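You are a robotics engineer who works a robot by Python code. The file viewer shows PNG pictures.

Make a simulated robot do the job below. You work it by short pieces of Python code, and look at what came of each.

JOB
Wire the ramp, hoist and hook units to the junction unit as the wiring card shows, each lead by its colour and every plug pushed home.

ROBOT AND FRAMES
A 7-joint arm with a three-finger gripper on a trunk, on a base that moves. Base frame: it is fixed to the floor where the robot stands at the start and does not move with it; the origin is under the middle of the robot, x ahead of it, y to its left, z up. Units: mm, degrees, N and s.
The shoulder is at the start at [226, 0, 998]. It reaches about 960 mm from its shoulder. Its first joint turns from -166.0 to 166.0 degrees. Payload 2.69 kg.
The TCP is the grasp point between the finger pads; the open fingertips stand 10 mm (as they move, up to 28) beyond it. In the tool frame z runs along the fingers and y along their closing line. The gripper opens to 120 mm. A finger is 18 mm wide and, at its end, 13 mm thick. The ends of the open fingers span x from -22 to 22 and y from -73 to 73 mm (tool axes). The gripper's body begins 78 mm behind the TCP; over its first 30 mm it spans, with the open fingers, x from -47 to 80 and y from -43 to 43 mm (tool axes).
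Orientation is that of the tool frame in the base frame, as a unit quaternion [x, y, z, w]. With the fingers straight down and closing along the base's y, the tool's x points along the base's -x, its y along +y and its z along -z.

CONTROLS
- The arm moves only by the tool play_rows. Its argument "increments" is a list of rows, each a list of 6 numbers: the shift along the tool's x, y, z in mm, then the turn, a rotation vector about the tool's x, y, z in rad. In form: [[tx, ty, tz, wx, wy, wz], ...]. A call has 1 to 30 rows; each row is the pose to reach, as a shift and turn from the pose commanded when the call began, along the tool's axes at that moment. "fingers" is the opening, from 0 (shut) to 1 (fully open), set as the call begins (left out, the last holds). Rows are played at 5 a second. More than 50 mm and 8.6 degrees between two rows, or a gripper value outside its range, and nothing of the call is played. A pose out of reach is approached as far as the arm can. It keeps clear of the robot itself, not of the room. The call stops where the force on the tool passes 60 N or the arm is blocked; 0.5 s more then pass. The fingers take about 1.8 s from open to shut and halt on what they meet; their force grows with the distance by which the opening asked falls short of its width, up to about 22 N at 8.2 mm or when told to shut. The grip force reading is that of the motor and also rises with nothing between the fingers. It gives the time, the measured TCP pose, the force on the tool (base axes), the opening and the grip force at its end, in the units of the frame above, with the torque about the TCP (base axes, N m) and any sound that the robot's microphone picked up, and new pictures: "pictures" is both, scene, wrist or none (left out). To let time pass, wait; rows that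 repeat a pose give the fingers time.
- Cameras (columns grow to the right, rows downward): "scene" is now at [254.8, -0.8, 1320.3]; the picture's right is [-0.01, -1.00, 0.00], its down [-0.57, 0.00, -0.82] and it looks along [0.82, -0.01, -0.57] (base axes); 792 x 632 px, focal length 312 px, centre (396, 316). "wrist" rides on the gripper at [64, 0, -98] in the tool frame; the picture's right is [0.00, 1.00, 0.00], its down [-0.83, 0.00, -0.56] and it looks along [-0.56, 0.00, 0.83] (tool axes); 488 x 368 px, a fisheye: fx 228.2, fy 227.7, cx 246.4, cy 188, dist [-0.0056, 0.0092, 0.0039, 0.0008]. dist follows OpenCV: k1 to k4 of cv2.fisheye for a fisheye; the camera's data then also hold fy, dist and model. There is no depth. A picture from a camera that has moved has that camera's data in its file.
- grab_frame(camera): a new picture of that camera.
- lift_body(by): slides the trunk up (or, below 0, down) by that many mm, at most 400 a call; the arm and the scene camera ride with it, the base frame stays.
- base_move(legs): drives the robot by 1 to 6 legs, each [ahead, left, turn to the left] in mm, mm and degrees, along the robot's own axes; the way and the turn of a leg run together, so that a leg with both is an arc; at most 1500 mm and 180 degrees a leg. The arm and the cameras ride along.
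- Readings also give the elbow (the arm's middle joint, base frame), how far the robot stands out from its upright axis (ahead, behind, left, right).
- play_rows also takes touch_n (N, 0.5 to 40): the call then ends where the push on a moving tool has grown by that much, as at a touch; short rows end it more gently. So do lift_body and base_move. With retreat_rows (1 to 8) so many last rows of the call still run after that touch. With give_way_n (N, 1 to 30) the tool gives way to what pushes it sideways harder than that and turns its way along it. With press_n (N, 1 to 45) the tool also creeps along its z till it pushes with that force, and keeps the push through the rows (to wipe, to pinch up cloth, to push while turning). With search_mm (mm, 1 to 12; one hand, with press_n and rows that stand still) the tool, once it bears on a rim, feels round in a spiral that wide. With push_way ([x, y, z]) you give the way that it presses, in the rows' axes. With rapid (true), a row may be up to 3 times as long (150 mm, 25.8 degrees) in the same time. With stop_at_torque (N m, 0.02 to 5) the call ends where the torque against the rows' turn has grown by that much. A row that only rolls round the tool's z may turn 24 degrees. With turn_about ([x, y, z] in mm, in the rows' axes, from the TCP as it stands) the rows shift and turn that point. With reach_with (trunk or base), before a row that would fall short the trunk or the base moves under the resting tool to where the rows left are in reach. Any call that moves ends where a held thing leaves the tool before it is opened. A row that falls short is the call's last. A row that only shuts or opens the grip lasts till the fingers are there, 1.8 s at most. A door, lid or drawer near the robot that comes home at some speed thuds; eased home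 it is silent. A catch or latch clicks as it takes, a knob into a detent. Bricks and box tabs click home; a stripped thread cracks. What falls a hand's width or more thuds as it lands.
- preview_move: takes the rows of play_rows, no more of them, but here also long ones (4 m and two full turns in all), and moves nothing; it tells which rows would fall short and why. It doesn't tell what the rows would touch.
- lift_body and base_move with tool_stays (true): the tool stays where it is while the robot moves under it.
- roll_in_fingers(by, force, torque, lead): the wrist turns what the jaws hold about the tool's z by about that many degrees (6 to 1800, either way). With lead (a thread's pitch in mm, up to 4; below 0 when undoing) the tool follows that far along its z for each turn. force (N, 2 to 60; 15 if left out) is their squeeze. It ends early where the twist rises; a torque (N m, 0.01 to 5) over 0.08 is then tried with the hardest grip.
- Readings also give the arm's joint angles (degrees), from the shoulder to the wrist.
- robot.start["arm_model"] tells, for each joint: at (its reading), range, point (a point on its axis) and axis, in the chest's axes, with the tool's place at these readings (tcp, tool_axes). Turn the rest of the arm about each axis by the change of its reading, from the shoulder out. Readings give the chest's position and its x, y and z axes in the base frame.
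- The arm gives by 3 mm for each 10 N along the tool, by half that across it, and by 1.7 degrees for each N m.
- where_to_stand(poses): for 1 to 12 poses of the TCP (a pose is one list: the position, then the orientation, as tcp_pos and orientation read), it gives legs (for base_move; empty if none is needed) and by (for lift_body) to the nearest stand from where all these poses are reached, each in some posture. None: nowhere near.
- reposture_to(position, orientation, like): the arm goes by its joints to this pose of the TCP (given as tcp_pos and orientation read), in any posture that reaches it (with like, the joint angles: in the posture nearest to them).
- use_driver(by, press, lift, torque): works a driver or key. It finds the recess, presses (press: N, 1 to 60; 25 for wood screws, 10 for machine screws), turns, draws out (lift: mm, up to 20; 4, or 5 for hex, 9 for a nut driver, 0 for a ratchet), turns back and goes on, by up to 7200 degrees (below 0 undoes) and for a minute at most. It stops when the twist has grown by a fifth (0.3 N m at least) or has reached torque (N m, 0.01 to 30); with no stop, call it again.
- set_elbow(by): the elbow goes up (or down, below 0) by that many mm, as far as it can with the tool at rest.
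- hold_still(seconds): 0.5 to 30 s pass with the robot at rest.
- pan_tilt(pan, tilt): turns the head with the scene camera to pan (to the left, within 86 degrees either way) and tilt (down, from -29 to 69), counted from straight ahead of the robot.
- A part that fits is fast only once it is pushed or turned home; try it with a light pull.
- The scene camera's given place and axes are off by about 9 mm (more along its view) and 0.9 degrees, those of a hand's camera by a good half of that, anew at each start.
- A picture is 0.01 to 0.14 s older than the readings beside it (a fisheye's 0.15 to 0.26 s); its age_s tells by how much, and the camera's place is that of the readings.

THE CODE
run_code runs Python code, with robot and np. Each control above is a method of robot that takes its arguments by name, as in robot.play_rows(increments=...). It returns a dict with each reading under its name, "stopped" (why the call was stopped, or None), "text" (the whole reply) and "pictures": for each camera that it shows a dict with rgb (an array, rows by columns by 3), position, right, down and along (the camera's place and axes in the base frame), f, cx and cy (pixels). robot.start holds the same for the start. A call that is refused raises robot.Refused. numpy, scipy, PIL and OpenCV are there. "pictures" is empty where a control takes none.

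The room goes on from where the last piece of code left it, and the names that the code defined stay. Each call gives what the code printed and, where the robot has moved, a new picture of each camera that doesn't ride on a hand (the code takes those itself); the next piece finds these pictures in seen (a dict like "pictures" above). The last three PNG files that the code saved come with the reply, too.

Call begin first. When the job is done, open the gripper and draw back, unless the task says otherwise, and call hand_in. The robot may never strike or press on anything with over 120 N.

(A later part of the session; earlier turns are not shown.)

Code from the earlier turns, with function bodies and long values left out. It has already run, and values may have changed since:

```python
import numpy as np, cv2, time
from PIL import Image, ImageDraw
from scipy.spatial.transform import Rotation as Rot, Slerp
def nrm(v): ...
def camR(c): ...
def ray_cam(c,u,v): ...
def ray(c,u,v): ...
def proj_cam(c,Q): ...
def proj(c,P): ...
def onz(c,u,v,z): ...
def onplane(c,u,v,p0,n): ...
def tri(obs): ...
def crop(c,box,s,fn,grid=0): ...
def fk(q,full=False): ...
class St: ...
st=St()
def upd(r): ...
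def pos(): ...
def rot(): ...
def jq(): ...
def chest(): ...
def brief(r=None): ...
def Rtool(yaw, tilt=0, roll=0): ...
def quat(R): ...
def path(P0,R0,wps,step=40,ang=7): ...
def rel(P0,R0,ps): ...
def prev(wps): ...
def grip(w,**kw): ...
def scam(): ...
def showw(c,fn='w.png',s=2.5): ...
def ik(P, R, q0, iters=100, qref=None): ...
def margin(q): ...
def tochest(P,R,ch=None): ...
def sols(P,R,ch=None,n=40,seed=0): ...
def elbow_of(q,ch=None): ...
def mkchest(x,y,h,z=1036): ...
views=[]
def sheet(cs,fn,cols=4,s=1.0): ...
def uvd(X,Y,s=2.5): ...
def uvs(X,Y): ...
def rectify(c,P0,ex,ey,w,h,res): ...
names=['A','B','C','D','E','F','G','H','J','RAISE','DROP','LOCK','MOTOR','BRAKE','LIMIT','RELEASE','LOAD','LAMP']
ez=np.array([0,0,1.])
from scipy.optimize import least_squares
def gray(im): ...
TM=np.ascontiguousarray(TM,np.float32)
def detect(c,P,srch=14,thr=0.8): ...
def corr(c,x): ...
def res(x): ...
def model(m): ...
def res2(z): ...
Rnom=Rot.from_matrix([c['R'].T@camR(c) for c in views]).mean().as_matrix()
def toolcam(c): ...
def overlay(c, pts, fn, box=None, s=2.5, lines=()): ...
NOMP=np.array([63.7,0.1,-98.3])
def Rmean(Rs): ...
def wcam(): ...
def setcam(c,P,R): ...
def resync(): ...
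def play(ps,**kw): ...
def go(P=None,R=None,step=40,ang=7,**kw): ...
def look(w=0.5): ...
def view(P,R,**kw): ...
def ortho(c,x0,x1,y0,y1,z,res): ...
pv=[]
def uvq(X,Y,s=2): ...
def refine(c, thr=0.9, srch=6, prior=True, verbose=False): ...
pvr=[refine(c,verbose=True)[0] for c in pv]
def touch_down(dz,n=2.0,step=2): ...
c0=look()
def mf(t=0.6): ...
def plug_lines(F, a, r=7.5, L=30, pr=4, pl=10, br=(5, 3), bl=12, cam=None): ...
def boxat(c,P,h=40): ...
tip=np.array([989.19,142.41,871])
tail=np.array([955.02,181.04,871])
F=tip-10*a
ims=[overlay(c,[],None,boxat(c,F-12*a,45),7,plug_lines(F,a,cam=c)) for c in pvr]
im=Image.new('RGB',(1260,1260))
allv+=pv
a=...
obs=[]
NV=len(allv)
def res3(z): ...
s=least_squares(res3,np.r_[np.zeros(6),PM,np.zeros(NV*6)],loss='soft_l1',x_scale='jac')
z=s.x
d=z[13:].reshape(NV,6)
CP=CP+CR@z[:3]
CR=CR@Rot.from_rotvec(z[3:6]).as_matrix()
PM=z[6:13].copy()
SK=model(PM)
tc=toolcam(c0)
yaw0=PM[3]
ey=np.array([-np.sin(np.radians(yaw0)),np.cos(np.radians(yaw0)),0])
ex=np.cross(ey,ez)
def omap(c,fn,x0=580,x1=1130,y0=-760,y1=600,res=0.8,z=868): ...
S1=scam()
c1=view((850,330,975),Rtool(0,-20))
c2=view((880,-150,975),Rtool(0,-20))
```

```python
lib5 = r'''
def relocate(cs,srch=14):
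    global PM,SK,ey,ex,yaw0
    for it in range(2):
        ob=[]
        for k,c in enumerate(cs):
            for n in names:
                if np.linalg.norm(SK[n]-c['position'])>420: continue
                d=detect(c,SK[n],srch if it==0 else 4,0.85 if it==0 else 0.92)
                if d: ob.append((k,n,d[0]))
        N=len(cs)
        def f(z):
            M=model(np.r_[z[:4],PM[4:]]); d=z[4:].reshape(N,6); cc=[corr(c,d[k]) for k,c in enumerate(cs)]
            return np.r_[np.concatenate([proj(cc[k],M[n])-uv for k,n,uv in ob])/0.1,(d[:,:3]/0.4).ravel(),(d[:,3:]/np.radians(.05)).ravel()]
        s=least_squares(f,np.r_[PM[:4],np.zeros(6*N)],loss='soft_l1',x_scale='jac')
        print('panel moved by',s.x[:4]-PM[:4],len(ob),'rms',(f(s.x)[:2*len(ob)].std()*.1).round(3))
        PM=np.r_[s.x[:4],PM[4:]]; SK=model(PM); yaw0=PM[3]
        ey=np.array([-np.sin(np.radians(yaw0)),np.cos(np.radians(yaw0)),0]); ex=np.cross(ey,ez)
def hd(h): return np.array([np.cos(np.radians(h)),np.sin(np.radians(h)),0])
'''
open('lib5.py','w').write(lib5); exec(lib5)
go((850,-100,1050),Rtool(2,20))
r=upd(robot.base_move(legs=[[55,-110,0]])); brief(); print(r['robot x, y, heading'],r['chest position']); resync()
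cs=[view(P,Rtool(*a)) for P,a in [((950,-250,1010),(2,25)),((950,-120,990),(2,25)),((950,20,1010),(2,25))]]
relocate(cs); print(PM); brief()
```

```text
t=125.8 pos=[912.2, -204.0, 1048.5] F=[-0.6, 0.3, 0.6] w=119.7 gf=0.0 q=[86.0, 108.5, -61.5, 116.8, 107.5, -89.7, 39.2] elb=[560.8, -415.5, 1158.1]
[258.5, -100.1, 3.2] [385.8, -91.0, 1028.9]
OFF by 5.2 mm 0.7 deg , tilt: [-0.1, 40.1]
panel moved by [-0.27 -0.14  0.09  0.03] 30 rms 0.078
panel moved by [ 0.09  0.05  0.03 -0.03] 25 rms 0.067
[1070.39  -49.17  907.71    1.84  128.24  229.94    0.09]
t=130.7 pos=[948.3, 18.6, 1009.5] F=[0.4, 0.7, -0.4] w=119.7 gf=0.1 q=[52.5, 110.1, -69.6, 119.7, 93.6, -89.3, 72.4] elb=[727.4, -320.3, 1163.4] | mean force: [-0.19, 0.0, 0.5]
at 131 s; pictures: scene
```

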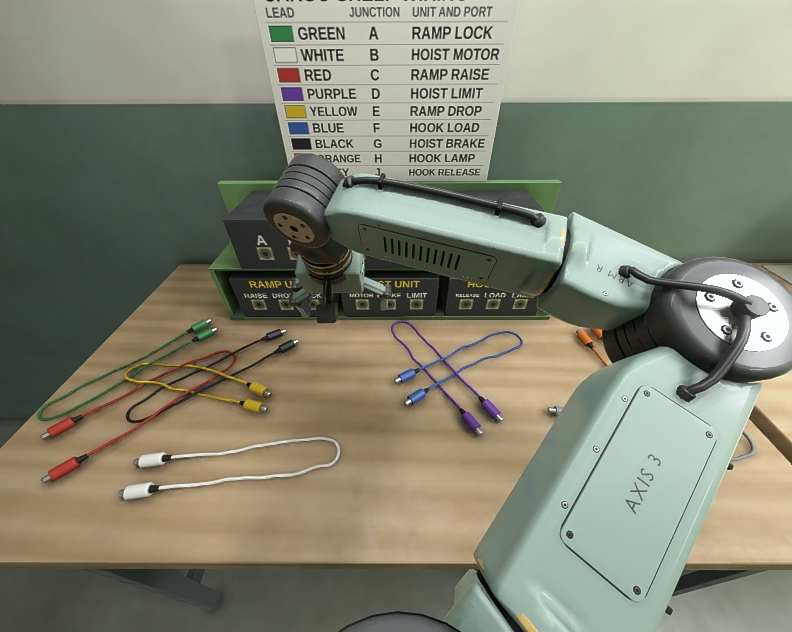

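```python
lib6 = r'''
ZP=870.2; PR=8.0; PL=30.
def axis_of(h,p): return np.array([np.cos(np.radians(h))*np.cos(np.radians(p)),np.sin(np.radians(h))*np.cos(np.radians(p)),np.sin(np.radians(p))])
_th=np.linspace(0,2*np.pi,24,endpoint=False)
def hull(c,A,B,ra,rb):
    a=nrm(A-B); s=nrm(np.cross(a,A-c['position'])); u=np.cross(s,a); circ=np.cos(_th)[:,None]*s+np.sin(_th)[:,None]*u
    pts=proj(c,np.vstack([A+ra*circ,B+rb*circ]))
    from scipy.spatial import ConvexHull
    return ConvexHull(pts).equations
def sdf(eq,G): return (G@eq[:,:2].T+eq[:,2]).max(-1)
def fitplug(c,F,h,p=0.,its=4,free_p=False,verbose=True):
    F=np.array(F,float); img=c['rgb'].astype(float); ch=(img+2)/(img.sum(-1,keepdims=True)+6); lum=np.log(img.sum(-1)+20)
    x=np.array([0,0,0,0.,0]); 
    def pose(x):
        a=axis_of(h+x[2],p+x[4]); C=F-15*axis_of(h,p)+np.array([x[0],x[1],0]); return C+15*a,a
    for it in range(its):
        Fc,a=pose(x); u0=proj(c,Fc-15*a); H=int(9000/np.linalg.norm(Fc-c['position']))
        us=np.arange(max(0,int(u0[0])-H),min(488,int(u0[0])+H)); vs=np.arange(max(0,int(u0[1])-H),min(368,int(u0[1])+H))
        G=np.stack(np.meshgrid(us,vs),-1).reshape(-1,2); C=ch[G[:,1],G[:,0]]; Lm=lum[G[:,1],G[:,0]]
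        d=sdf(hull(c,Fc,Fc-PL*a,PR,PR),G); dp=sdf(hull(c,Fc+10*a,Fc,4.5,4.5),G); db=sdf(hull(c,Fc-PL*a,Fc-60*a,5.2,3),G)
        fg=np.median(C[(d<-3)&(db>0)],0); bg=np.median(C[(d>3)&(d<12)&(dp>2)&(db>2)],0)
        al=np.clip(((C-bg)@(fg-bg)/((fg-bg)@(fg-bg))-.15)/.7,0,1)
        band=(10,6,4,3,3,3)[it]
        m=(np.abs(d)<band)&(db>1)&((dp>1)|(abs(np.dot(nrm(Fc-c['position']),a))>-1)&(np.linalg.norm(fg-1/3)>.1))
        Gm=G[m]; am=al[m]; w=(2.5,1.2,.6,.6,.6,.6)[it]
        def f(x):
            Fc,a=pose(x); dd=sdf(hull(c,Fc,Fc-PL*a,PR,PR),Gm)-x[3]
            return np.r_[1/(1+np.exp(np.clip(dd/w,-30,30)))-am,x[3]*.5,x[4]*(.1 if free_p else 10)]
        s=least_squares(f,x,loss='soft_l1',f_scale=.3,diff_step=None); x=s.x
    Fc,a=pose(x)
    if verbose: print('plug F',Fc,'h %.1f p %.1f dil %.2f err %.3f'%(h+x[2],p+x[4],x[3],np.abs(f(x)).mean()))
    return Fc,h+x[2]
def plugim(c,F,a,half=50,s=6): return overlay(c,[],None,boxat(c,F-12*a,half),s,plug_lines(F,a,r=PR,pr=4.2,cam=c))
def side(ims,fn):
    im=Image.new('RGB',(sum(i.width for i in ims),max(i.height for i in ims))); x=0
    for i in ims: im.paste(i,(x,0)); x+=i.width
    im.save(fn)
def wim(c,s=1.6): return Image.fromarray(c['rgb'][::-1,::-1]).resize((int(488*s),int(368*s)),Image.LANCZOS)
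def settle(P,R=None,tol=0.7,n=3,**kw):
    # bring the measured TCP to P (and R)
    P=np.asarray(P,float); R=st.cmd[1] if R is None else R
    go(P,R,**kw); c=look()
    for i in range(n):
        e=P-c['tcp']; dR=Rot.from_matrix(R@c['R'].T)
        if np.linalg.norm(e)<tol and np.degrees(dR.magnitude())<0.35: break
        go(st.cmd[0]+e,dR.as_matrix()@st.cmd[1]); c=look()
    return c
'''
open('lib6.py','w').write(lib6); exec(lib6)
F=np.array([897,-75.6,ZP]); h=123; TH=14; SF=29
go((900,-80,1000),Rtool(60,14),fingers=30/120)
c=view(F-SF*hd(h)+[0,0,55],Rtool(h,TH)); brief()
F,h=fitplug(c,F,h)
side([wim(c),plugim(c,F,hd(h))],'a.png')
```

```text
t=136.0 pos=[913.1, -103.8, 924.8] F=[0.0, 0.4, 0.1] w=29.6 gf=0.0 q=[64.8, 94.9, -74.4, 108.1, 113.6, -99.3, -72.1] elb=[682.8, -387.0, 1066.8] | mean force: [0.04, 0.02, -0.46]
plug F [896.16 -79.1  870.2 ] h 120.7 p -0.0 dil 0.25 err 0.067
at 136 s; pictures: scene, a.png
```

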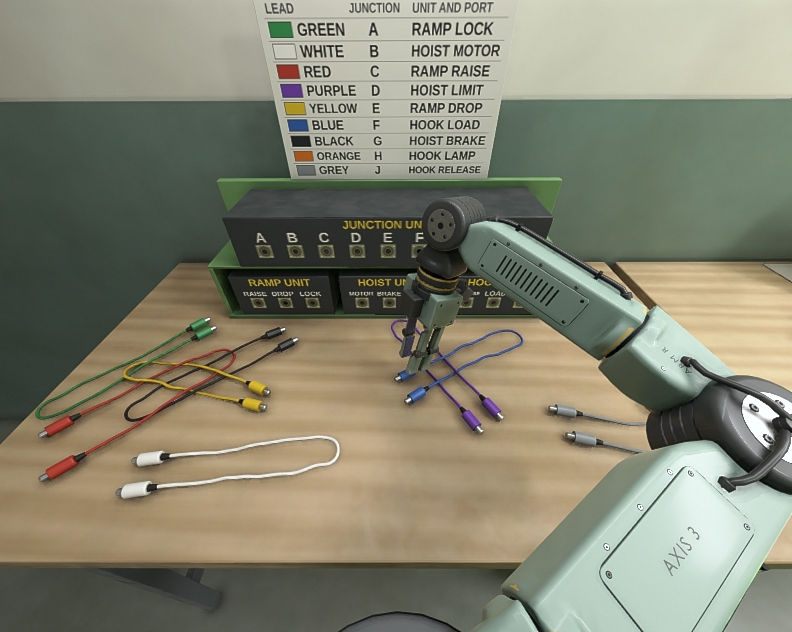

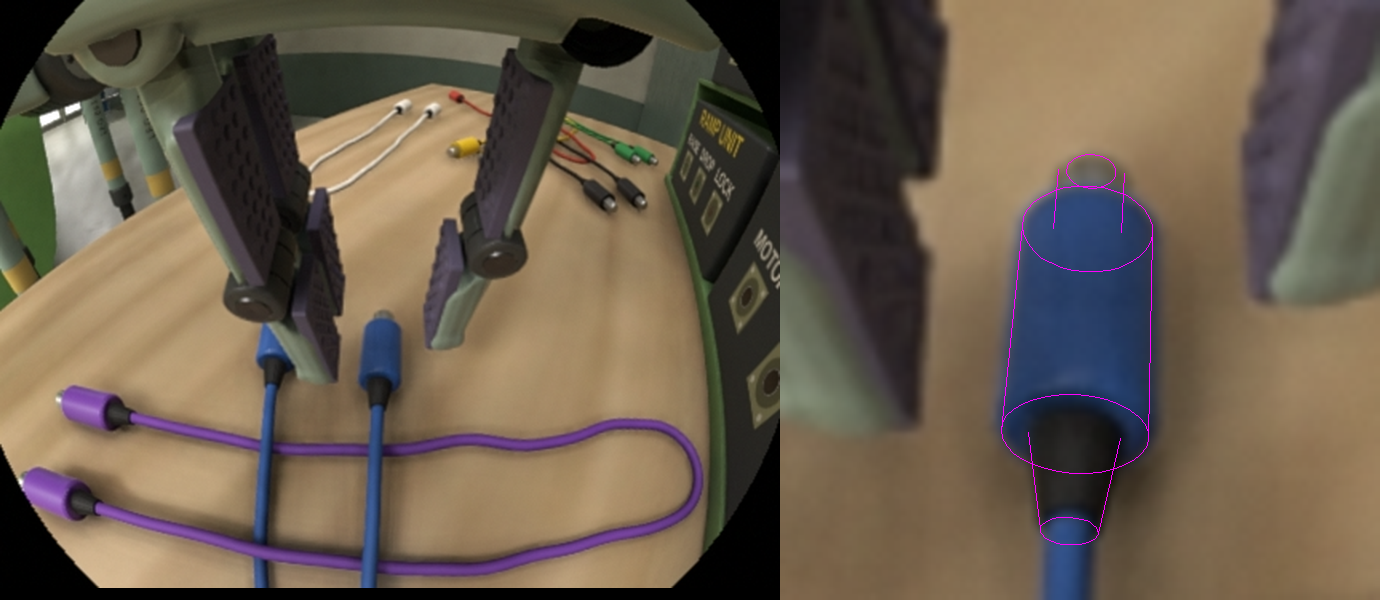

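```python
c=settle(F-SF*hd(h)+[0,0,898-ZP],Rtool(h,TH),step=15); 
F2,h2=fitplug(c,F,h); print('tcp',c['tcp'],'rel',Rtool(h2,0).T@(F2-c['tcp']))
im1=plugim(c,F2,hd(h2))
Pc,Rc=st.cmd; off=Pc-c['tcp']
r=upd(robot.play_rows(increments=rel(Pc,Rc,path(Pc,Rc,[(Pc-[0,0,10],Rc)],1.5)),touch_n=2.5)); print(r['stopped']); resync(); st.cmd=(np.r_[Pc[:2],st.cmd[0][2]+off[2]],Rc)
print(mf(),st.est[0]); c=wcam()
F3,h3=fitplug(c,F2,h2); print('tcp',c['tcp'],'rel',Rtool(h3,0).T@(F3-c['tcp']))
side([im1,plugim(c,F3,hd(h3))],'a.png')
```

```text
plug F [895.45 -78.05 870.2 ] h 121.5 p -0.0 dil 0.25 err 0.064
tcp [ 910.71 -104.06  898.22] rel [-30.15  -0.56  28.03]
stopped in row 5: the force on the tool changed by as much as was asked; the commanded pose now lies on the row's line, as far along as the tool got
[ 0.07 -0.15 -0.21] [ 910.77 -103.5   893.98]
plug F [895.75 -78.16 870.2 ] h 121.4 p -0.0 dil 0.30 err 0.081
tcp [ 910.92 -103.55  894.04] rel [-29.58  -0.27  23.85]
at 141 s; pictures: scene, a.png
```

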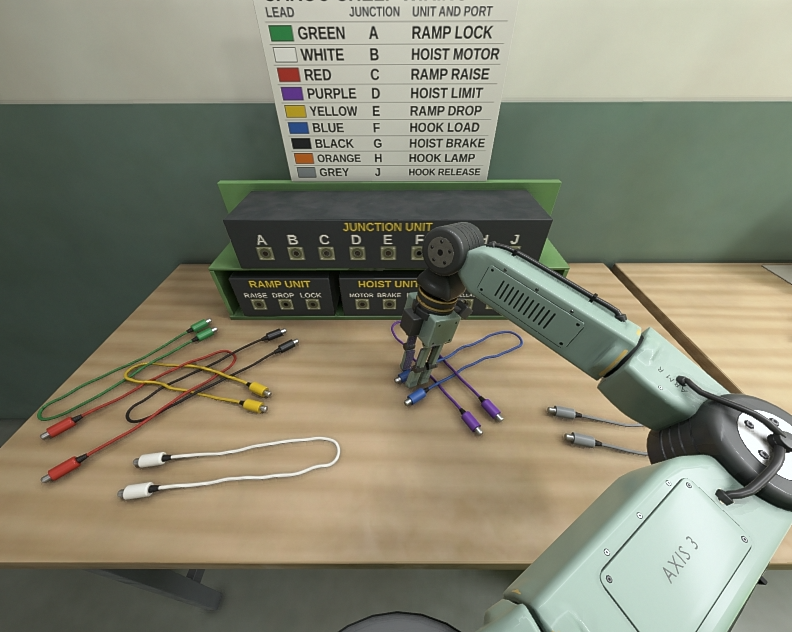

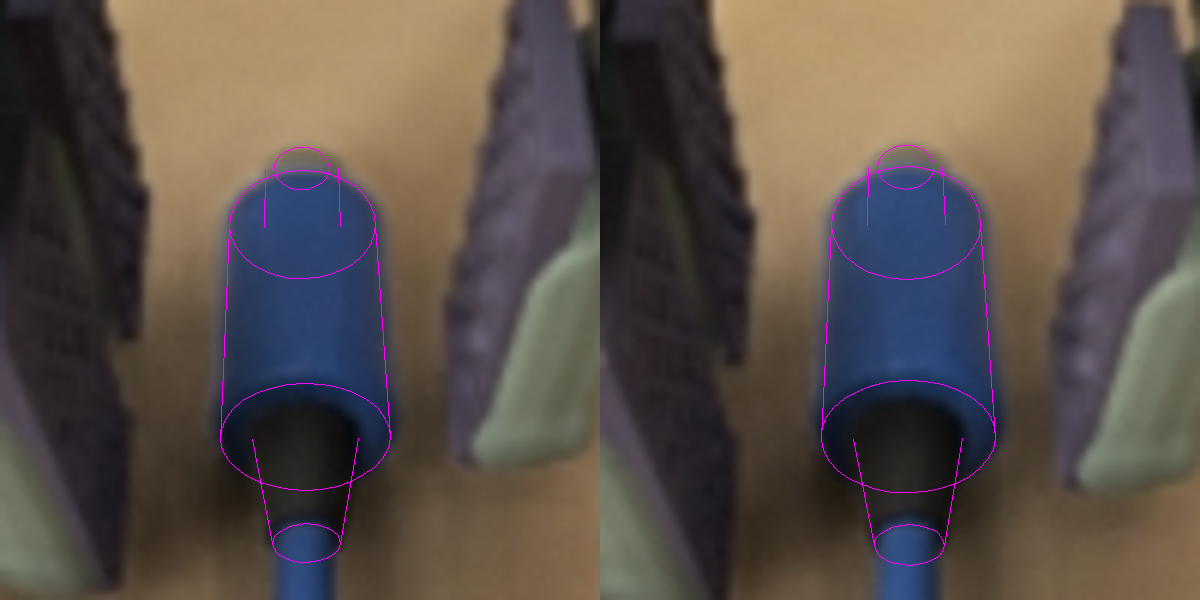

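```python
def ease_down(maxd=5,fn=1.5):
    z0=st.cmd[0][2]; F_=None
    while z0-st.cmd[0][2]<maxd:
        go(st.cmd[0]-[0,0,1.0]); F_=mf(0.5)
        if F_[2]>fn: break
    wcam(); print('down',round(z0-st.cmd[0][2],1),F_,st.est[0]); return F_
ease_down()
ca=wcam(); F3,h3=fitplug(ca,F2,h2); print('rel',Rtool(h3,0).T@(F3-ca['tcp']))
grip(19); brief()
grip(0); brief(); cb=look(); brief()
go(st.cmd[0]+[0,0,25],step=8); cc=look(); brief()
Ft=ca['R'].T@(F3-ca['tcp']); at=ca['R'].T@hd(h3); print(Ft,at)
Ft[1]=0.3; at[1]=0
side([plugim(toolcam(c),Ft,at) for c in (ca,cb,cc)],'a.png')
```

```text
down 1.0 [ 0.36 -1.2   2.69] [ 910.62 -102.88  893.5 ]
plug F [895.65 -78.3  870.2 ] h 121.3 p -0.0 dil 0.20 err 0.083
rel [-28.78   0.02  23.31]
t=142.1 pos=[910.3, -103.1, 891.9] F=[0.9, 0.6, 2.5] w=18.9 gf=0.0 q=[66.2, 92.1, -77.6, 111.1, 109.6, -96.3, -70.1] elb=[679.2, -392.7, 1049.1] | mean force: [0.48, -0.18, 2.33] | joints allow a turn about the tool's z of: [260.0, -100.0]
t=142.9 pos=[909.8, -103.3, 891.7] F=[-1.3, -0.5, 1.2] w=18.0 gf=21.9 q=[66.2, 92.1, -77.6, 111.1, 109.6, -96.3, -70.0] elb=[676.7, -392.5, 1049.5] | mean force: [-0.39, -0.11, 2.68] | joints allow a turn about the tool's z of: [260.0, -100.0]
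t=143.4 pos=[909.9, -103.3, 891.7] F=[-1.1, 0.1, 2.4] w=18.0 gf=21.8 q=[66.2, 92.2, -77.6, 111.1, 109.6, -96.3, -70.0] elb=[680.2, -393.5, 1050.4] | mean force: [-1.56, -0.34, 2.38]
t=145.2 pos=[909.1, -102.0, 916.7] F=[-0.1, 0.4, -0.1] w=18.0 gf=21.9 q=[65.7, 93.5, -74.8, 110.0, 111.8, -98.3, -69.5] elb=[684.0, -392.4, 1058.6] | mean force: [0.08, -0.18, 0.07]
[-22.4    0.36  29.49] [-0.97  0.01  0.24]
at 145 s; pictures: scene, a.png
```

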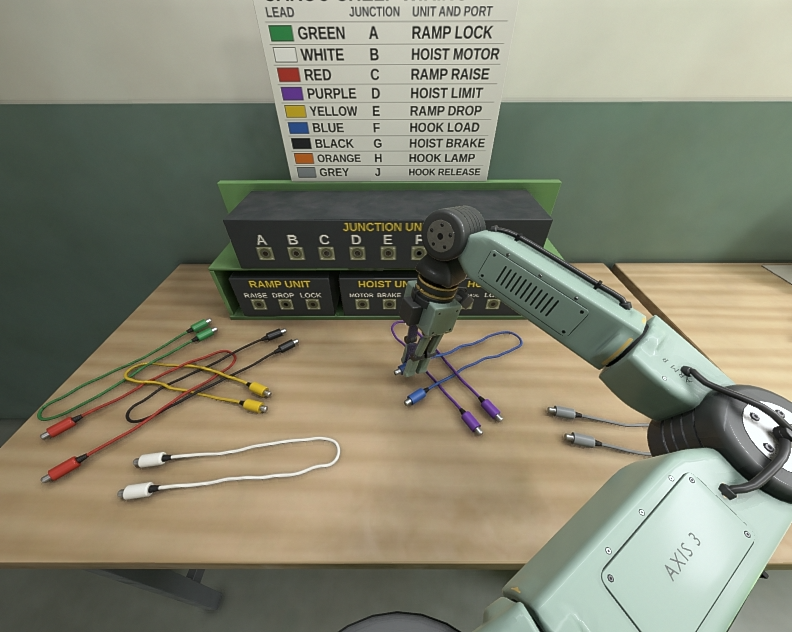

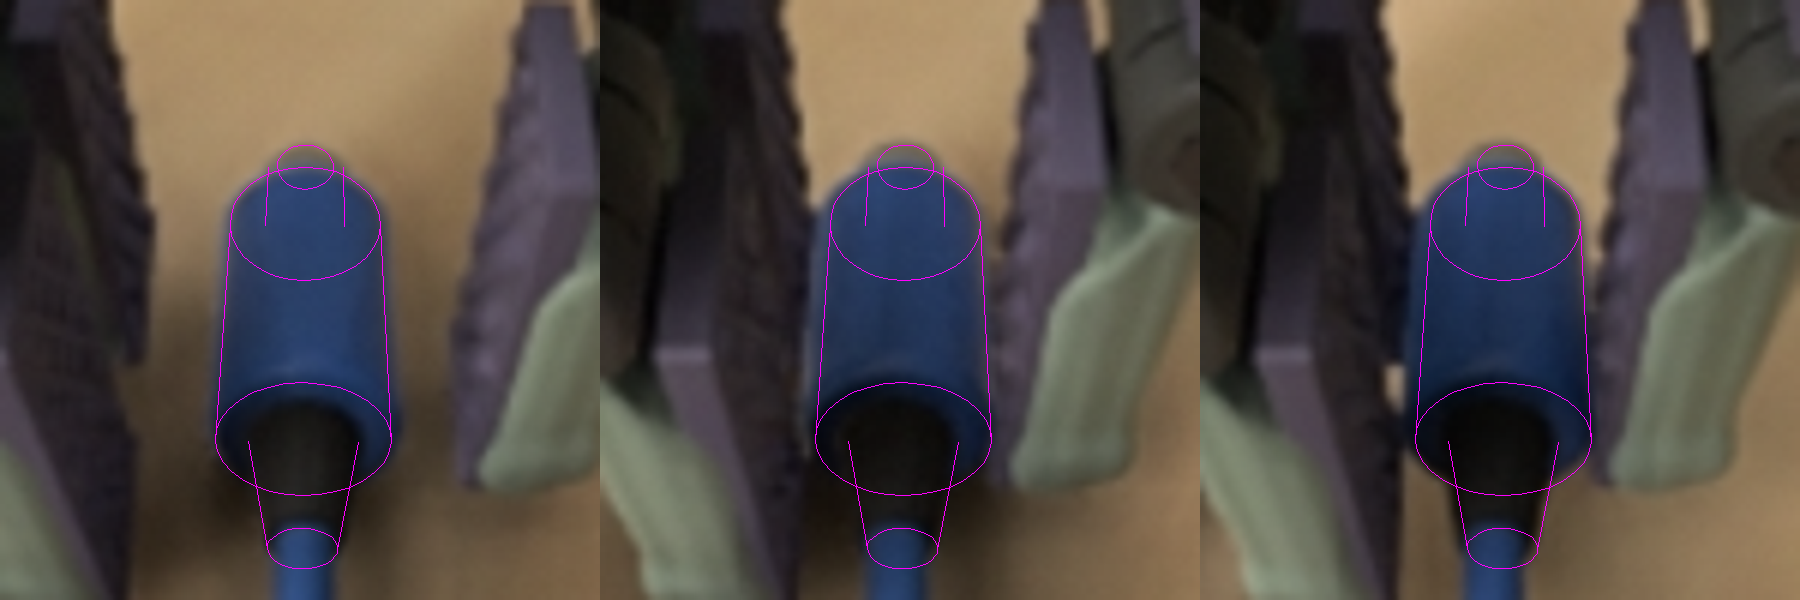

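```python
def recam(c): return refine(setcam(dict(c),c['tcp'],c['R']))[0]
def lin(img): return (img/255.)**2.2
def multifit(cs,F,h,feat,show=None):
    x=np.r_[F,h,8.5,30.]
    for it in range(4):
        data=[]
        Fc,a=x[:3],hd(x[3])
        for c in cs:
            img=c['rgb'].astype(float); ft=feat(img)
            u0=proj(c,Fc-15*a); H=int(9000/np.linalg.norm(Fc-c['position']))
            us=np.arange(max(0,int(u0[0])-H),min(488,int(u0[0])+H)); vs=np.arange(max(0,int(u0[1])-H),min(368,int(u0[1])+H))
            G=np.stack(np.meshgrid(us,vs),-1).reshape(-1,2); C=ft[G[:,1],G[:,0]]
            d=sdf(hull(c,Fc,Fc-x[5]*a,x[4],x[4]),G); dp=sdf(hull(c,Fc+10*a,Fc,4.5,4.5),G); db=sdf(hull(c,Fc-x[5]*a,Fc-60*a,5.5,3),G)
            fg=np.median(C[(d<-2)&(db>0)&(dp>0)]); bg=np.median(C[(d>3)&(d<7)&(dp>2)&(db>2)])
            al=np.clip((C-bg)/(fg-bg),-.1,1.1); m=(np.abs(d)<(6,4,3,3)[it])&(db>1)&(dp>1); data.append((c,G[m],al[m]))
        def f(x):
            return np.concatenate([1/(1+np.exp(np.clip(sdf(hull(c,x[:3],x[:3]-x[5]*hd(x[3]),x[4],x[4]),G)/(1.5,.8,.5,.5)[it],-30,30)))-al for c,G,al in data])
        x=least_squares(f,x,loss='soft_l1',f_scale=.3).x
    print(x,np.abs(f(x)).mean()); 
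    if show: side([overlay(c,[],None,boxat(c,x[:3]-12*hd(x[3]),32),6,plug_lines(x[:3],hd(x[3]),r=x[4],L=x[5],pr=4.5,cam=c)) for c in cs],show)
    return x
def vis(c,P):
    u,v=proj(c,P); return round(float(u)),round(float(v)),round(float(np.linalg.norm(P-c['position'])))
pv2=[recam(c) for c in pv]
xk=multifit(pv2,np.array([982.5,149.9,870.5]),-48.5,lambda im:im[...,0]-im[...,2],'a.png')
B2=np.array([850,-96,871.])
print([(i,vis(c,B2)) for i,c in enumerate(allv)]); print(vis(c2,B2),vis(ca,B2))
```

```text
[983.69 150.46 867.06 -50.16   9.16  31.82] 0.18188302311917517
[(0, (193, -84, 242)), (1, (146, -138, 150)), (2, (-8, -20, 234)), (3, (-70, 22, 318)), (4, (28, -17, 344)), (5, (128, -98, 261)), (6, (93, 72, 256)), (7, (195, -51, 191)), (8, (329, -48, 192)), (9, (364, -53, 269)), (10, (487, -31, 224)), (11, (335, -99, 175)), (12, (335, 54, 244)), (13, (54, 191, 343)), (14, (43, 206, 344)), (15, (-12, -147, 274)), (16, (177, 297, 349)), (17, (345, 11, 204)), (18, (119, 138, 256)), (19, (294, -48, 188)), (20, (174, 73, 315)), (21, (172, -39, 167))]
(309, 130, 220) (317, 202, 159)
at 145 s; pictures: a.png
```

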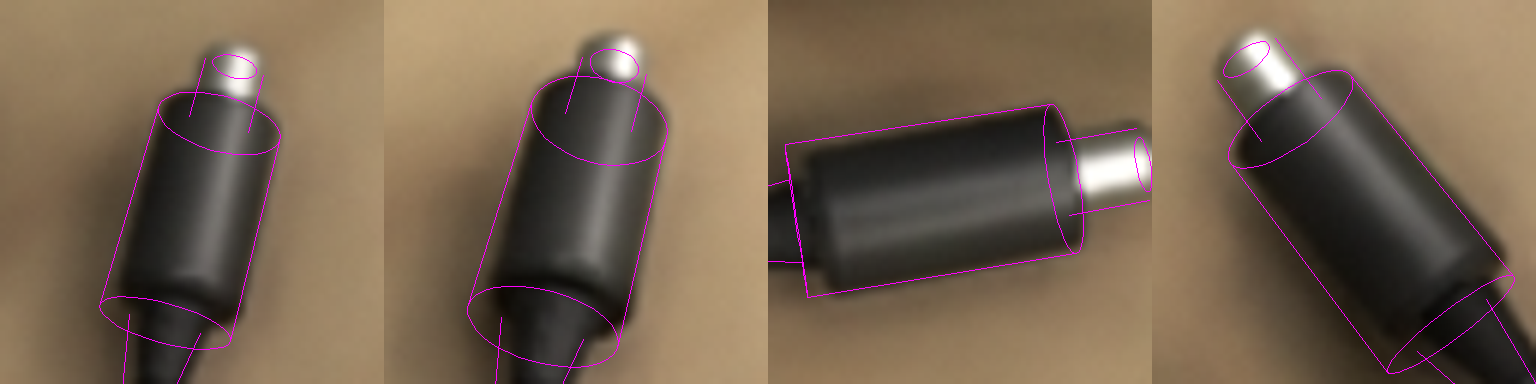

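```python
lib7 = r'''
from scipy.ndimage import map_coordinates, gaussian_filter
def grad_of(c):
    if 'grad' not in c:
        img=c['rgb'].astype(float)
        c['grad']=(np.stack([gaussian_filter(img[...,k],.6,order=(0,1)) for k in range(3)],-1),np.stack([gaussian_filter(img[...,k],.6,order=(1,0)) for k in range(3)],-1))
    return c['grad']
_t2=np.linspace(0,2*np.pi,48,endpoint=False)
def hullpts(c,A,B,ra,rb):
    from scipy.spatial import ConvexHull
    a=nrm(A-B); s=nrm(np.cross(a,A-c['position'])); u=np.cross(s,a); circ=np.cos(_t2)[:,None]*s+np.sin(_t2)[:,None]*u
    pts=proj(c,np.vstack([A+ra*circ,B+rb*circ])); H=ConvexHull(pts); V=pts[H.vertices]; V=np.vstack([V,V[:1]])
    sl=np.r_[0,np.cumsum(np.linalg.norm(np.diff(V,axis=0),axis=1))]; t=np.arange(0,sl[-1],1.5)
    Pp=np.stack([np.interp(t,sl,V[:,0]),np.interp(t,sl,V[:,1])],-1); eq=H.equations
    N=eq[(Pp@eq[:,:2].T+eq[:,2]).argmax(1),:2]
    return Pp,N
def edges(c,Pp,N,rng):
    gx,gy=grad_of(c); t=np.arange(-rng,rng+.01,.125); Q=Pp[:,None]+t[None,:,None]*N[:,None]
    g=np.zeros(Q.shape[:2])
    for k in range(3):
        g+=(map_coordinates(gx[...,k],[Q[...,1],Q[...,0]],order=3,prefilter=True)*N[:,None,0]+map_coordinates(gy[...,k],[Q[...,1],Q[...,0]],order=3)*N[:,None,1])**2
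    g=np.sqrt(g); j=g.argmax(1); ok=(j>0)&(j<len(t)-1)&(g.max(1)>6)
    return Q[np.arange(len(j)),j][ok]
def multifit(cs,F,h,show=None,r=8.5,L=30.,fix=False):
    x=np.r_[F,h,r,L]
    for it in range(4):
        data=[]; Fc,a=x[:3],hd(x[3])
        for c in cs:
            Pp,N=hullpts(c,Fc,Fc-x[5]*a,x[4],x[4])
            m=(sdf(hull(c,Fc+10*a,Fc,4.5,4.5),Pp)>1)&(sdf(hull(c,Fc-x[5]*a,Fc-60*a,5.5,3),Pp)>1)
            data.append((c,edges(c,Pp[m],N[m],(4,3,2,1.5)[it])))
        def f(x): return np.r_[np.concatenate([sdf(hull(c,x[:3],x[:3]-x[5]*hd(x[3]),x[4],x[4]),G) for c,G in data]),(x[4]-r)*100*fix,(x[5]-L)*100*fix]
        x=least_squares(f,x,loss='cauchy',f_scale=.4).x
    print(x,np.abs(f(x)).mean()); 
    if show: side([overlay(c,[],None,boxat(c,x[:3]-12*hd(x[3]),38),6,plug_lines(x[:3],hd(x[3]),r=x[4],L=x[5],pr=4.5,cam=c)) for c in cs],show)
    return x
'''
open('lib7.py','w').write(lib7); exec(lib7)
xk=multifit(pv2,np.array([982.5,149.9,870.5]),-48.5,'a.png')
c=pv2[2]; Fk=onz(c,*uvq(494,1126),870.5); Bk=onz(c,*uvq(420,1131),870.5); hk=np.degrees(np.arctan2(*(Fk-Bk)[1::-1]))
xk1=multifit(pv2,Fk,hk)
c=pv2[3]; Fk=onz(c,*uvq(1696,1245),870.5); Bk=onz(c,*uvq(1684,1325),870.5); hk=np.degrees(np.arctan2(*(Fk-Bk)[1::-1]))
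xy=multifit([pv2[0],pv2[1],pv2[3],recam(allv[5])],Fk,hk,'b.png')
```

```text
[983.2  150.48 868.85 -47.69   8.67  28.84] 0.18834225732387952
[1014.56  186.46  869.27  -53.63    8.75   28.89] 0.1557622436369505
[ 859.79  166.39  871.42 -112.11    8.6    26.49] 0.27987774778717556
at 145 s; pictures: a.png, b.png
```

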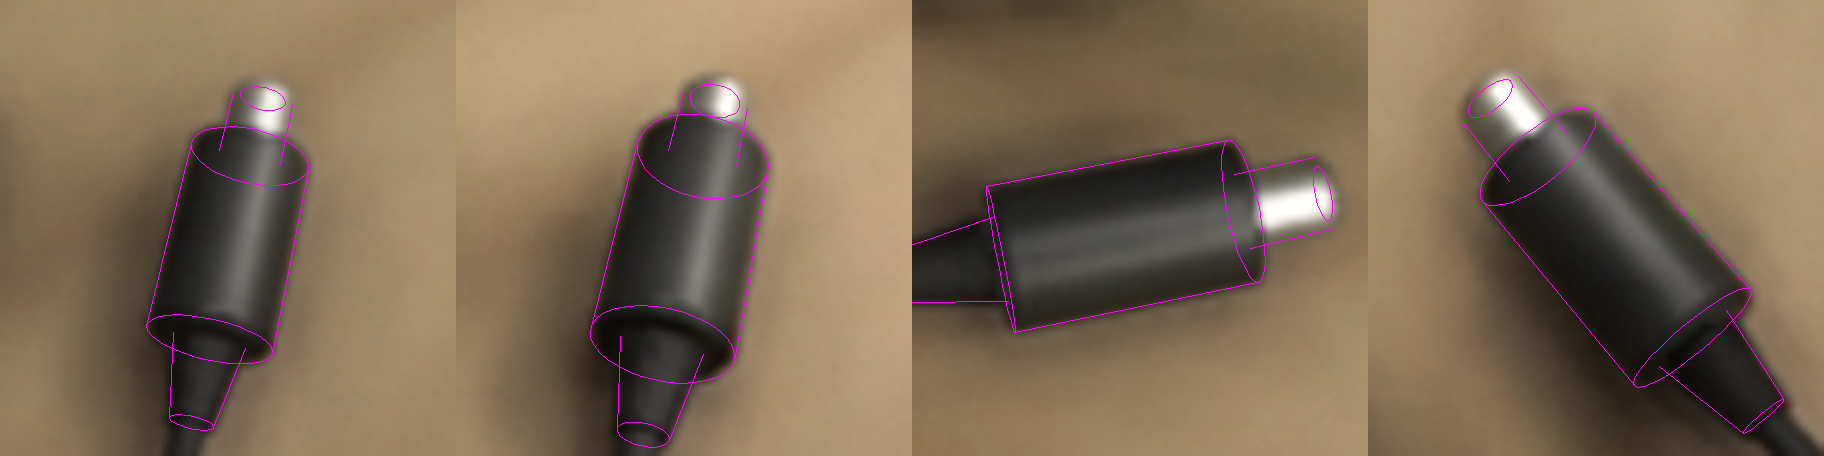

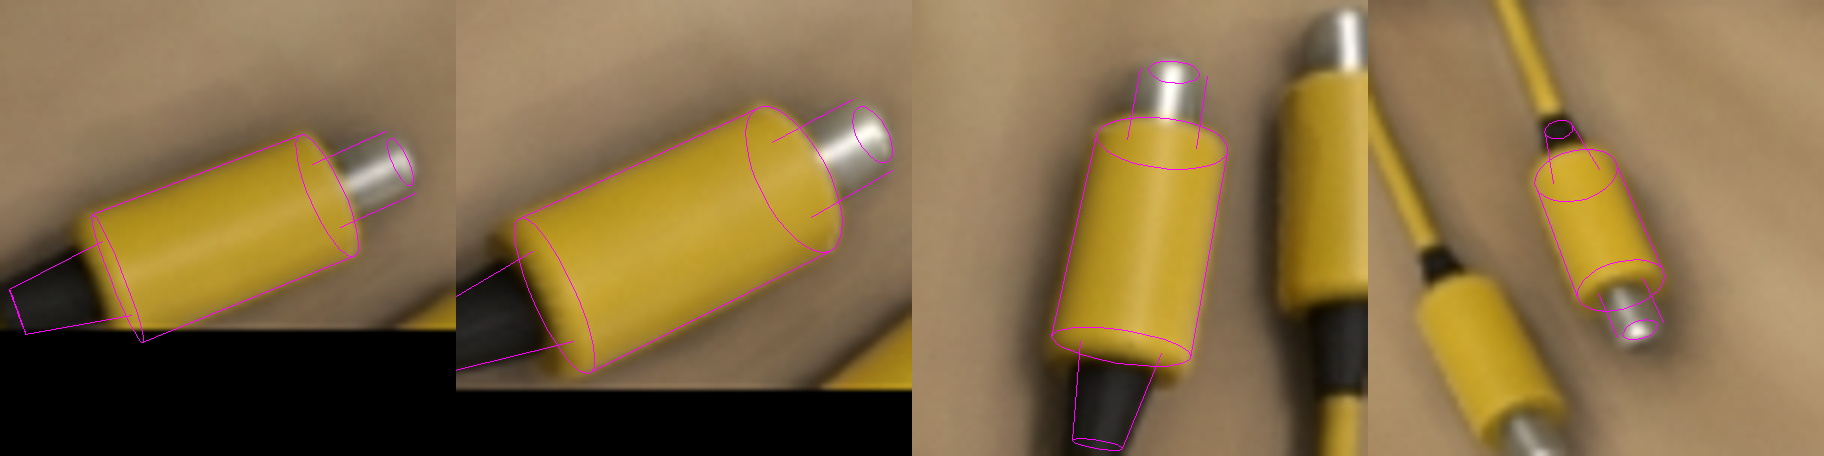

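```python
lib8 = r'''
ZP=869.; PR=8.8; PL=29.
def edgefit(c,pose,x0,prior,its=(3,2,1.5),sides=True):
    x=np.array(x0,float)
    for rng in its:
        Fc,a=pose(x); Pp,N=hullpts(c,Fc,Fc-PL*a,PR,PR)
        m=(sdf(hull(c,Fc-PL*a,Fc-60*a,5.5,3),Pp)>1)
        G=edges(c,Pp[m],N[m],rng)
        def f(x):
            Fc,a=pose(x); return np.r_[sdf(hull(c,Fc,Fc-PL*a,PR,PR),G),prior(x)]
        x=least_squares(f,x,loss='cauchy',f_scale=.4).x
    return x,np.abs(f(x)[:len(G)]).mean()
def plugim(c,F,a,half=50,s=6,extra=()): return overlay(c,[],None,boxat(c,F-12*a,half),s,plug_lines(F,a,r=PR,L=PL,pr=4.5,cam=c)+list(extra))
def ring(P,r,e1,e2):
    t=np.linspace(0,2*np.pi,33); return P+r*(np.cos(t)[:,None]*e1+np.sin(t)[:,None]*e2)
def sockpose(n,gap,Ft,at):
    # tool pose that puts the body's front face gap mm before socket n, plug square to the face
    a=nrm(at); y=nrm(np.array([0,1.,0])-a*a[1]); M=np.array([a,y,np.cross(a,y)]).T
    R=np.array([ex,ey,ez]).T@M.T
    return SK[n]-gap*ex-R@Ft,R
'''
open('lib8.py','w').write(lib8); exec(lib8)
u_t=np.array([-np.sin(np.radians(14)),0,-np.cos(np.radians(14))]); a_t=np.array([-np.cos(np.radians(14)),0,np.sin(np.radians(14))])
def pose_t(x): return a_t*x[0]+np.array([0,x[1],0])+u_t*x[2], nrm(a_t+np.array([0,np.radians(x[3]),0])+u_t*np.radians(x[4]))
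for c in (ca,cb,cc):
    print(edgefit(toolcam(c),pose_t,[28.8,.3,-23,0,0],lambda x:[(x[2]+23)*5,x[4]*5]))
x,_=edgefit(toolcam(ca),pose_t,[28.8,.3,-23,0,0],lambda x:[(x[2]+23)*5,x[4]*5]); x[3]=0; Ft,at=pose_t(x); print(Ft,at)
P1,R1=sockpose('LOAD',30,Ft,at); print(P1)
play(path(*st.cmd,[((905,-120,980),Rtool(110,14)),((930,-240,985),Rtool(20,14)),(P1-25*ex+[0,0,15],R1)],25,6))
c=view(P1,R1,step=15); brief()
side([wim(c),plugim(toolcam(c),Ft,at)],'a.png')
```

```text
(array([ 31.79,   0.23, -26.56,   0.36,   0.01]), np.float64(0.20002983034548436))
(array([ 28.06,   1.19, -23.  ,  -0.49,  -0.  ]), np.float64(0.37919110257477334))
(array([ 28.19,   1.1 , -23.02,   0.54,  -0.01]), np.float64(0.36264265728740924))
[-24.42   0.23  33.47] [-0.97  0.    0.24]
[1016.03 -281.21  934.27]
t=151.4 pos=[1014.7, -281.7, 933.8] F=[0.1, -0.3, -0.7] w=18.0 gf=22.4 q=[76.3, 105.4, -83.8, 97.6, 100.3, -81.0, 24.0] elb=[619.0, -405.0, 1128.4] | mean force: [0.25, 0.2, -0.13]
at 151 s; pictures: scene, a.png
```

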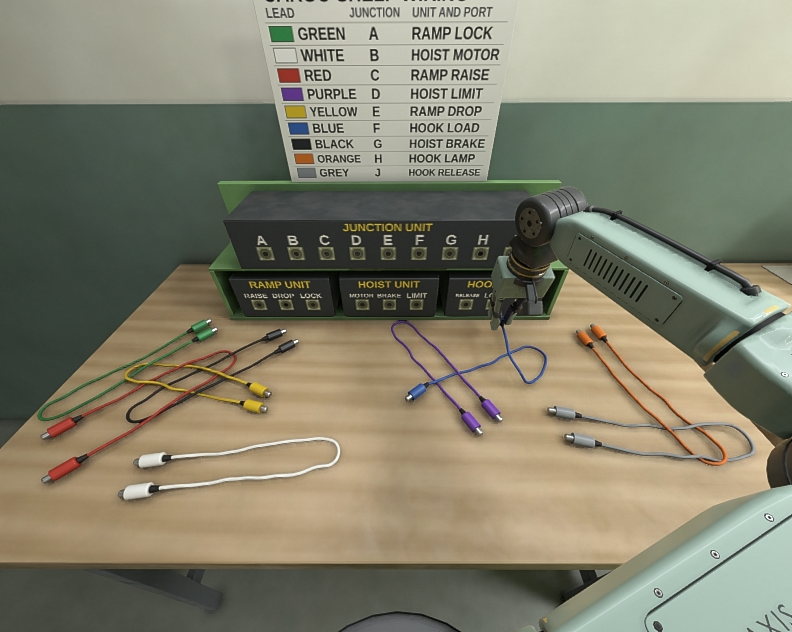

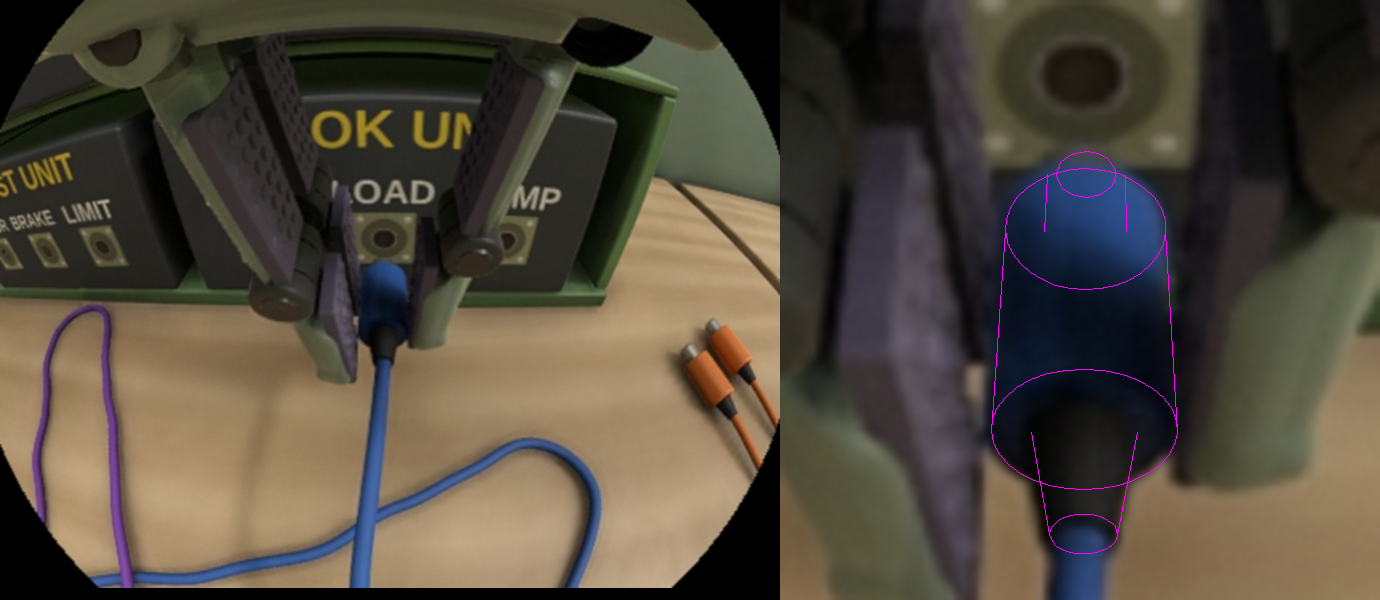

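```python
lib9 = r'''
def edgefit(c,pose,x0,prior,its=(3,2,1.5)):
    x=np.array(x0,float)
    for rng in its:
        Fc,a=pose(x); Pp,N=hullpts(c,Fc,Fc-PL*a,PR,PR)
        m=(sdf(hull(c,Fc-PL*a,Fc-60*a,5.5,3),Pp)>1)
        G=edges(c,Pp[m],N[m],rng)
        def f(x):
            Fc,a=pose(x); e=sdf(hull(c,Fc,Fc-PL*a,PR,PR),G)-x[-1]
            return np.r_[np.sign(e)*.4*np.sqrt(np.log1p((e/.4)**2)),prior(x),x[-1]*2]
        x=least_squares(f,x).x
    return x,np.abs(f(x)[:len(G)]).mean()
def bright(c,g=0.6):
    d=dict(c); d['rgb']=(255*(c['rgb']/255.)**g).astype(np.uint8); d.pop('grad',None); return d
'''
open('lib9.py','w').write(lib9); exec(lib9)
for k in (ca,cb,cc,c):
    print(edgefit(toolcam(k),pose_t,[28.5,.3,-23,0,0,0],lambda x:[(x[2]+23)*20,x[4]*20]))
Ft,at=pose_t([28.3,.6,-23,0,0])
side([plugim(toolcam(bright(k)),Ft,at,40,8) for k in (cc,c)],'a.png')
side([overlay(toolcam(bright(k)),[],None,boxat(toolcam(k),Ft-12*at,40),8) for k in (cc,c)],'b.png')
cr,n=refine(c,thr=.85,verbose=True)
```

```text
(array([ 28.05,   0.23, -23.  ,   0.26,  -0.  ,  -0.62]), np.float64(0.15502394266530437))
(array([ 28.  ,   1.27, -23.  ,   2.62,  -0.  ,  -0.01]), np.float64(0.2699741216433557))
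(array([ 28.2 ,   1.1 , -23.  ,   0.53,  -0.  ,  -0.01]), np.float64(0.2665916306183948))
(array([ 28.68,   0.77, -23.  ,  -0.01,  -0.  ,  -0.22]), np.float64(0.279083845343201))
['BRAKE', 'LIMIT', 'LOAD'] dP [-0.   -0.32  0.8 ] dR [-0.02 -0.01  0.01] rms 0.01
at 151 s; pictures: a.png, b.png
```

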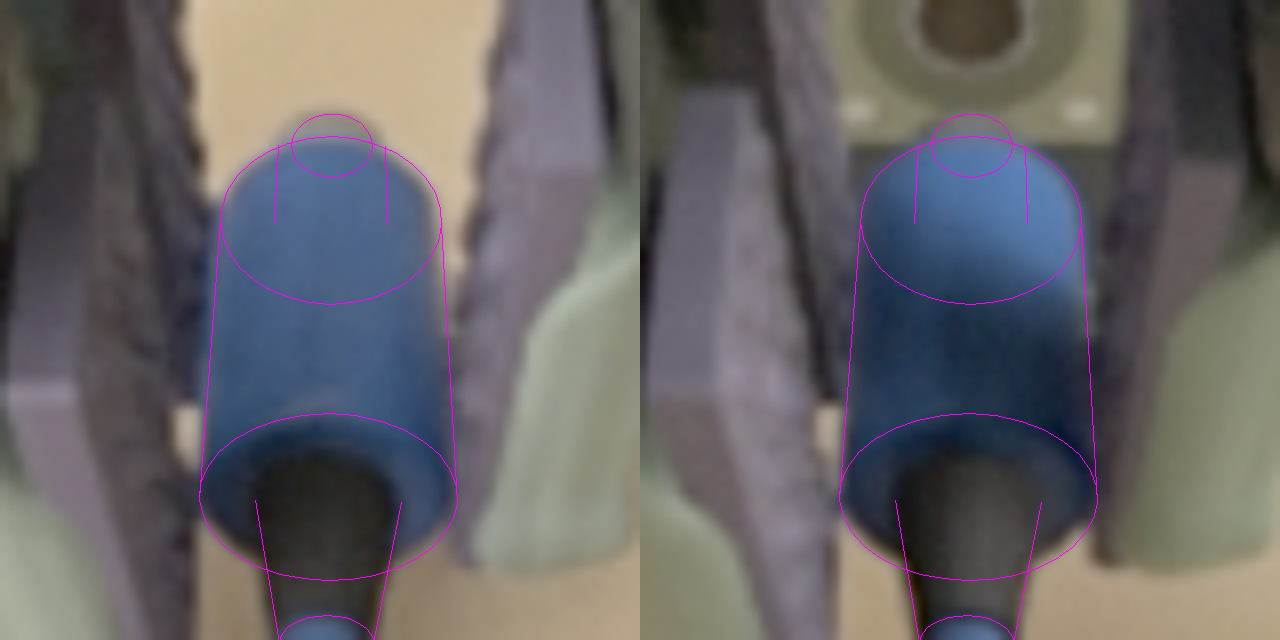

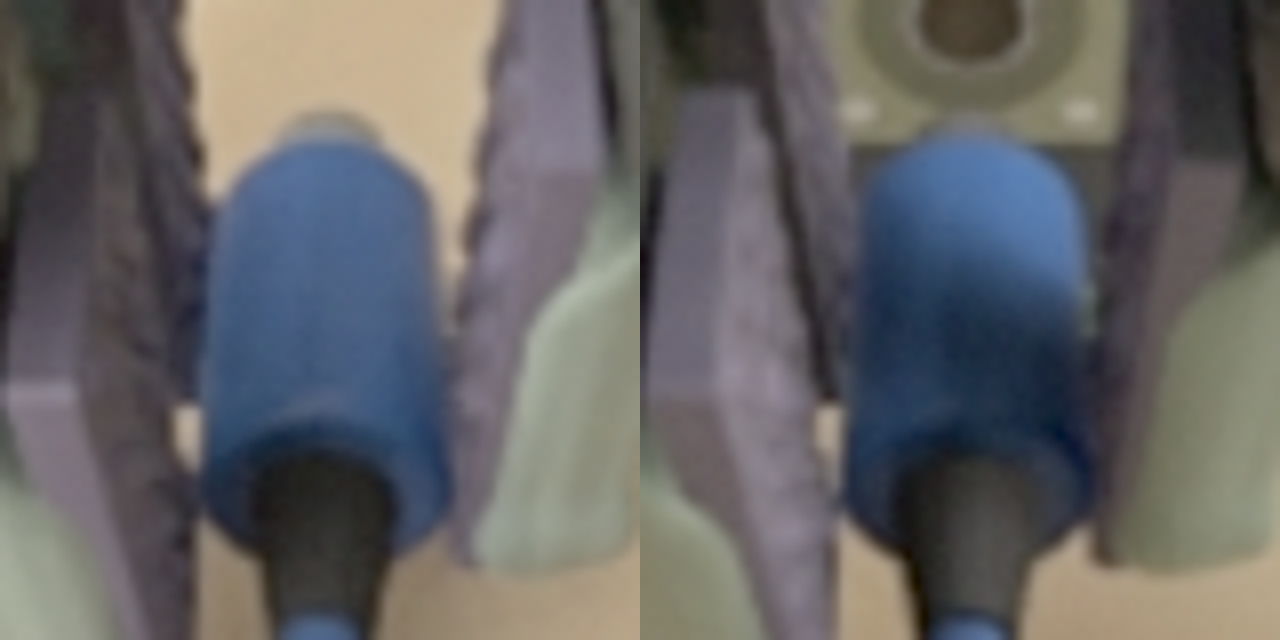

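```python
lib10 = r'''
def detect_top(c,P,srch=3,thr=0.85,rows=30):
    n=71+2*int(srch*2); im,uv=rectify(c,P,-ey,-ez,n,n,0.5)
    T=np.ascontiguousarray(TM[2:rows,9:62]); g=gray(im)[2:n-71+rows,9:n-9]
    m=cv2.matchTemplate(np.ascontiguousarray(g),T,cv2.TM_CCOEFF_NORMED); j,i=np.unravel_index(m.argmax(),m.shape)
    if m[j,i]<thr or min(i,j)==0 or max(i,j)==m.shape[0]-1: return None
    di=.5*(m[j,i-1]-m[j,i+1])/(m[j,i-1]-2*m[j,i]+m[j,i+1]); dj=.5*(m[j-1,i]-m[j+1,i])/(m[j-1,i]-2*m[j,i]+m[j+1,i])
    h=(m.shape[0]-1)/2; Pm=P-ey*(i+di-h)*.5-ez*(j+dj-h)*.5
    return proj(c,Pm),float(m[j,i]),Pm
def refine2(c,tgt,verbose=False):
    ob=[]
    for n in names:
        if np.linalg.norm(SK[n]-c['position'])>420 or n==tgt: continue
        d=detect(c,SK[n],5,.92)
        if d: ob.append((n,d[0],.15))
    d=detect_top(c,SK[tgt])
    if d: ob.append((tgt,d[0],.15))
    if not ob: return c,[]
    def f(x):
        cc=corr(c,x); return np.r_[np.concatenate([(proj(cc,SK[n])-uv)/w for n,uv,w in ob]),x[:3]/.6,x[3:]/np.radians(.06)]
    s=least_squares(f,np.zeros(6),loss='soft_l1',x_scale='jac'); cc=corr(c,s.x)
    R=camR(cc)@CR.T; P=cc['position']-R@CP
    if verbose: print([o[0] for o in ob],d and round(d[1],2),'dP',P-c['tcp'])
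    return setcam(cc,P,R),[o[0] for o in ob]
def pinerr(c,n,Ft,at):
    B=np.array([ex,ey,ez]); a=B@c['R']@at; tip=B@(c['tcp']+c['R']@(Ft+10*at)-SK[n])
    return tip,np.degrees(a[1:])
def align(n,gap,Ft,at,tol=0.5,its=5,verbose=True,dtilt=0):
    for i in range(its):
        c,ob=refine2(look(),n); tip,an=pinerr(c,n,Ft,at)
        if verbose: print('  tip',tip,'ang',an,ob)
        e=np.array([10-gap,0,0])-tip; ea=np.array([0,dtilt])-an
        if (np.linalg.norm(e[1:])<tol and abs(e[0])<1.5 and np.abs(ea).max()<.6) or i==its-1: break
        dR=Rot.from_rotvec(np.radians(ea[0]*ez-ea[1]*ey)).as_matrix(); v=c['R']@(Ft+10*at)
        go(st.cmd[0]+np.array([ex,ey,ez]).T@e-(dR@v-v),dR@st.cmd[1],step=6)
    return c
'''
open('lib10.py','w').write(lib10); exec(lib10)
Ft,at=pose_t([28.3,.8,-23,0,0])
go(*sockpose('LOAD',17,Ft,at),step=6)
c=align('LOAD',14,Ft,at); brief()
side([wim(c),plugim(bright(c),c['tcp']+c['R']@Ft,c['R']@at,40,7,[ring(SK['LOAD'],5,ey,ez),ring(SK['LOAD'],12,ey,ez)])],'a.png')
```

```text
tip [-6.39 -0.37  0.85] ang [0.1  0.05] ['BRAKE', 'LIMIT', 'LOAD']
  tip [-4.48 -0.45 -0.13] ang [0.12 0.06] ['BRAKE', 'LIMIT', 'LOAD']
t=153.8 pos=[1034.5, -281.6, 931.0] F=[0.2, 0.6, -0.1] w=18.0 gf=22.3 q=[73.2, 104.6, -84.7, 93.7, 99.4, -81.2, 23.0] elb=[636.0, -400.2, 1124.2] | mean force: [-0.11, 0.21, -0.22]
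at 154 s; pictures: scene, a.png
```

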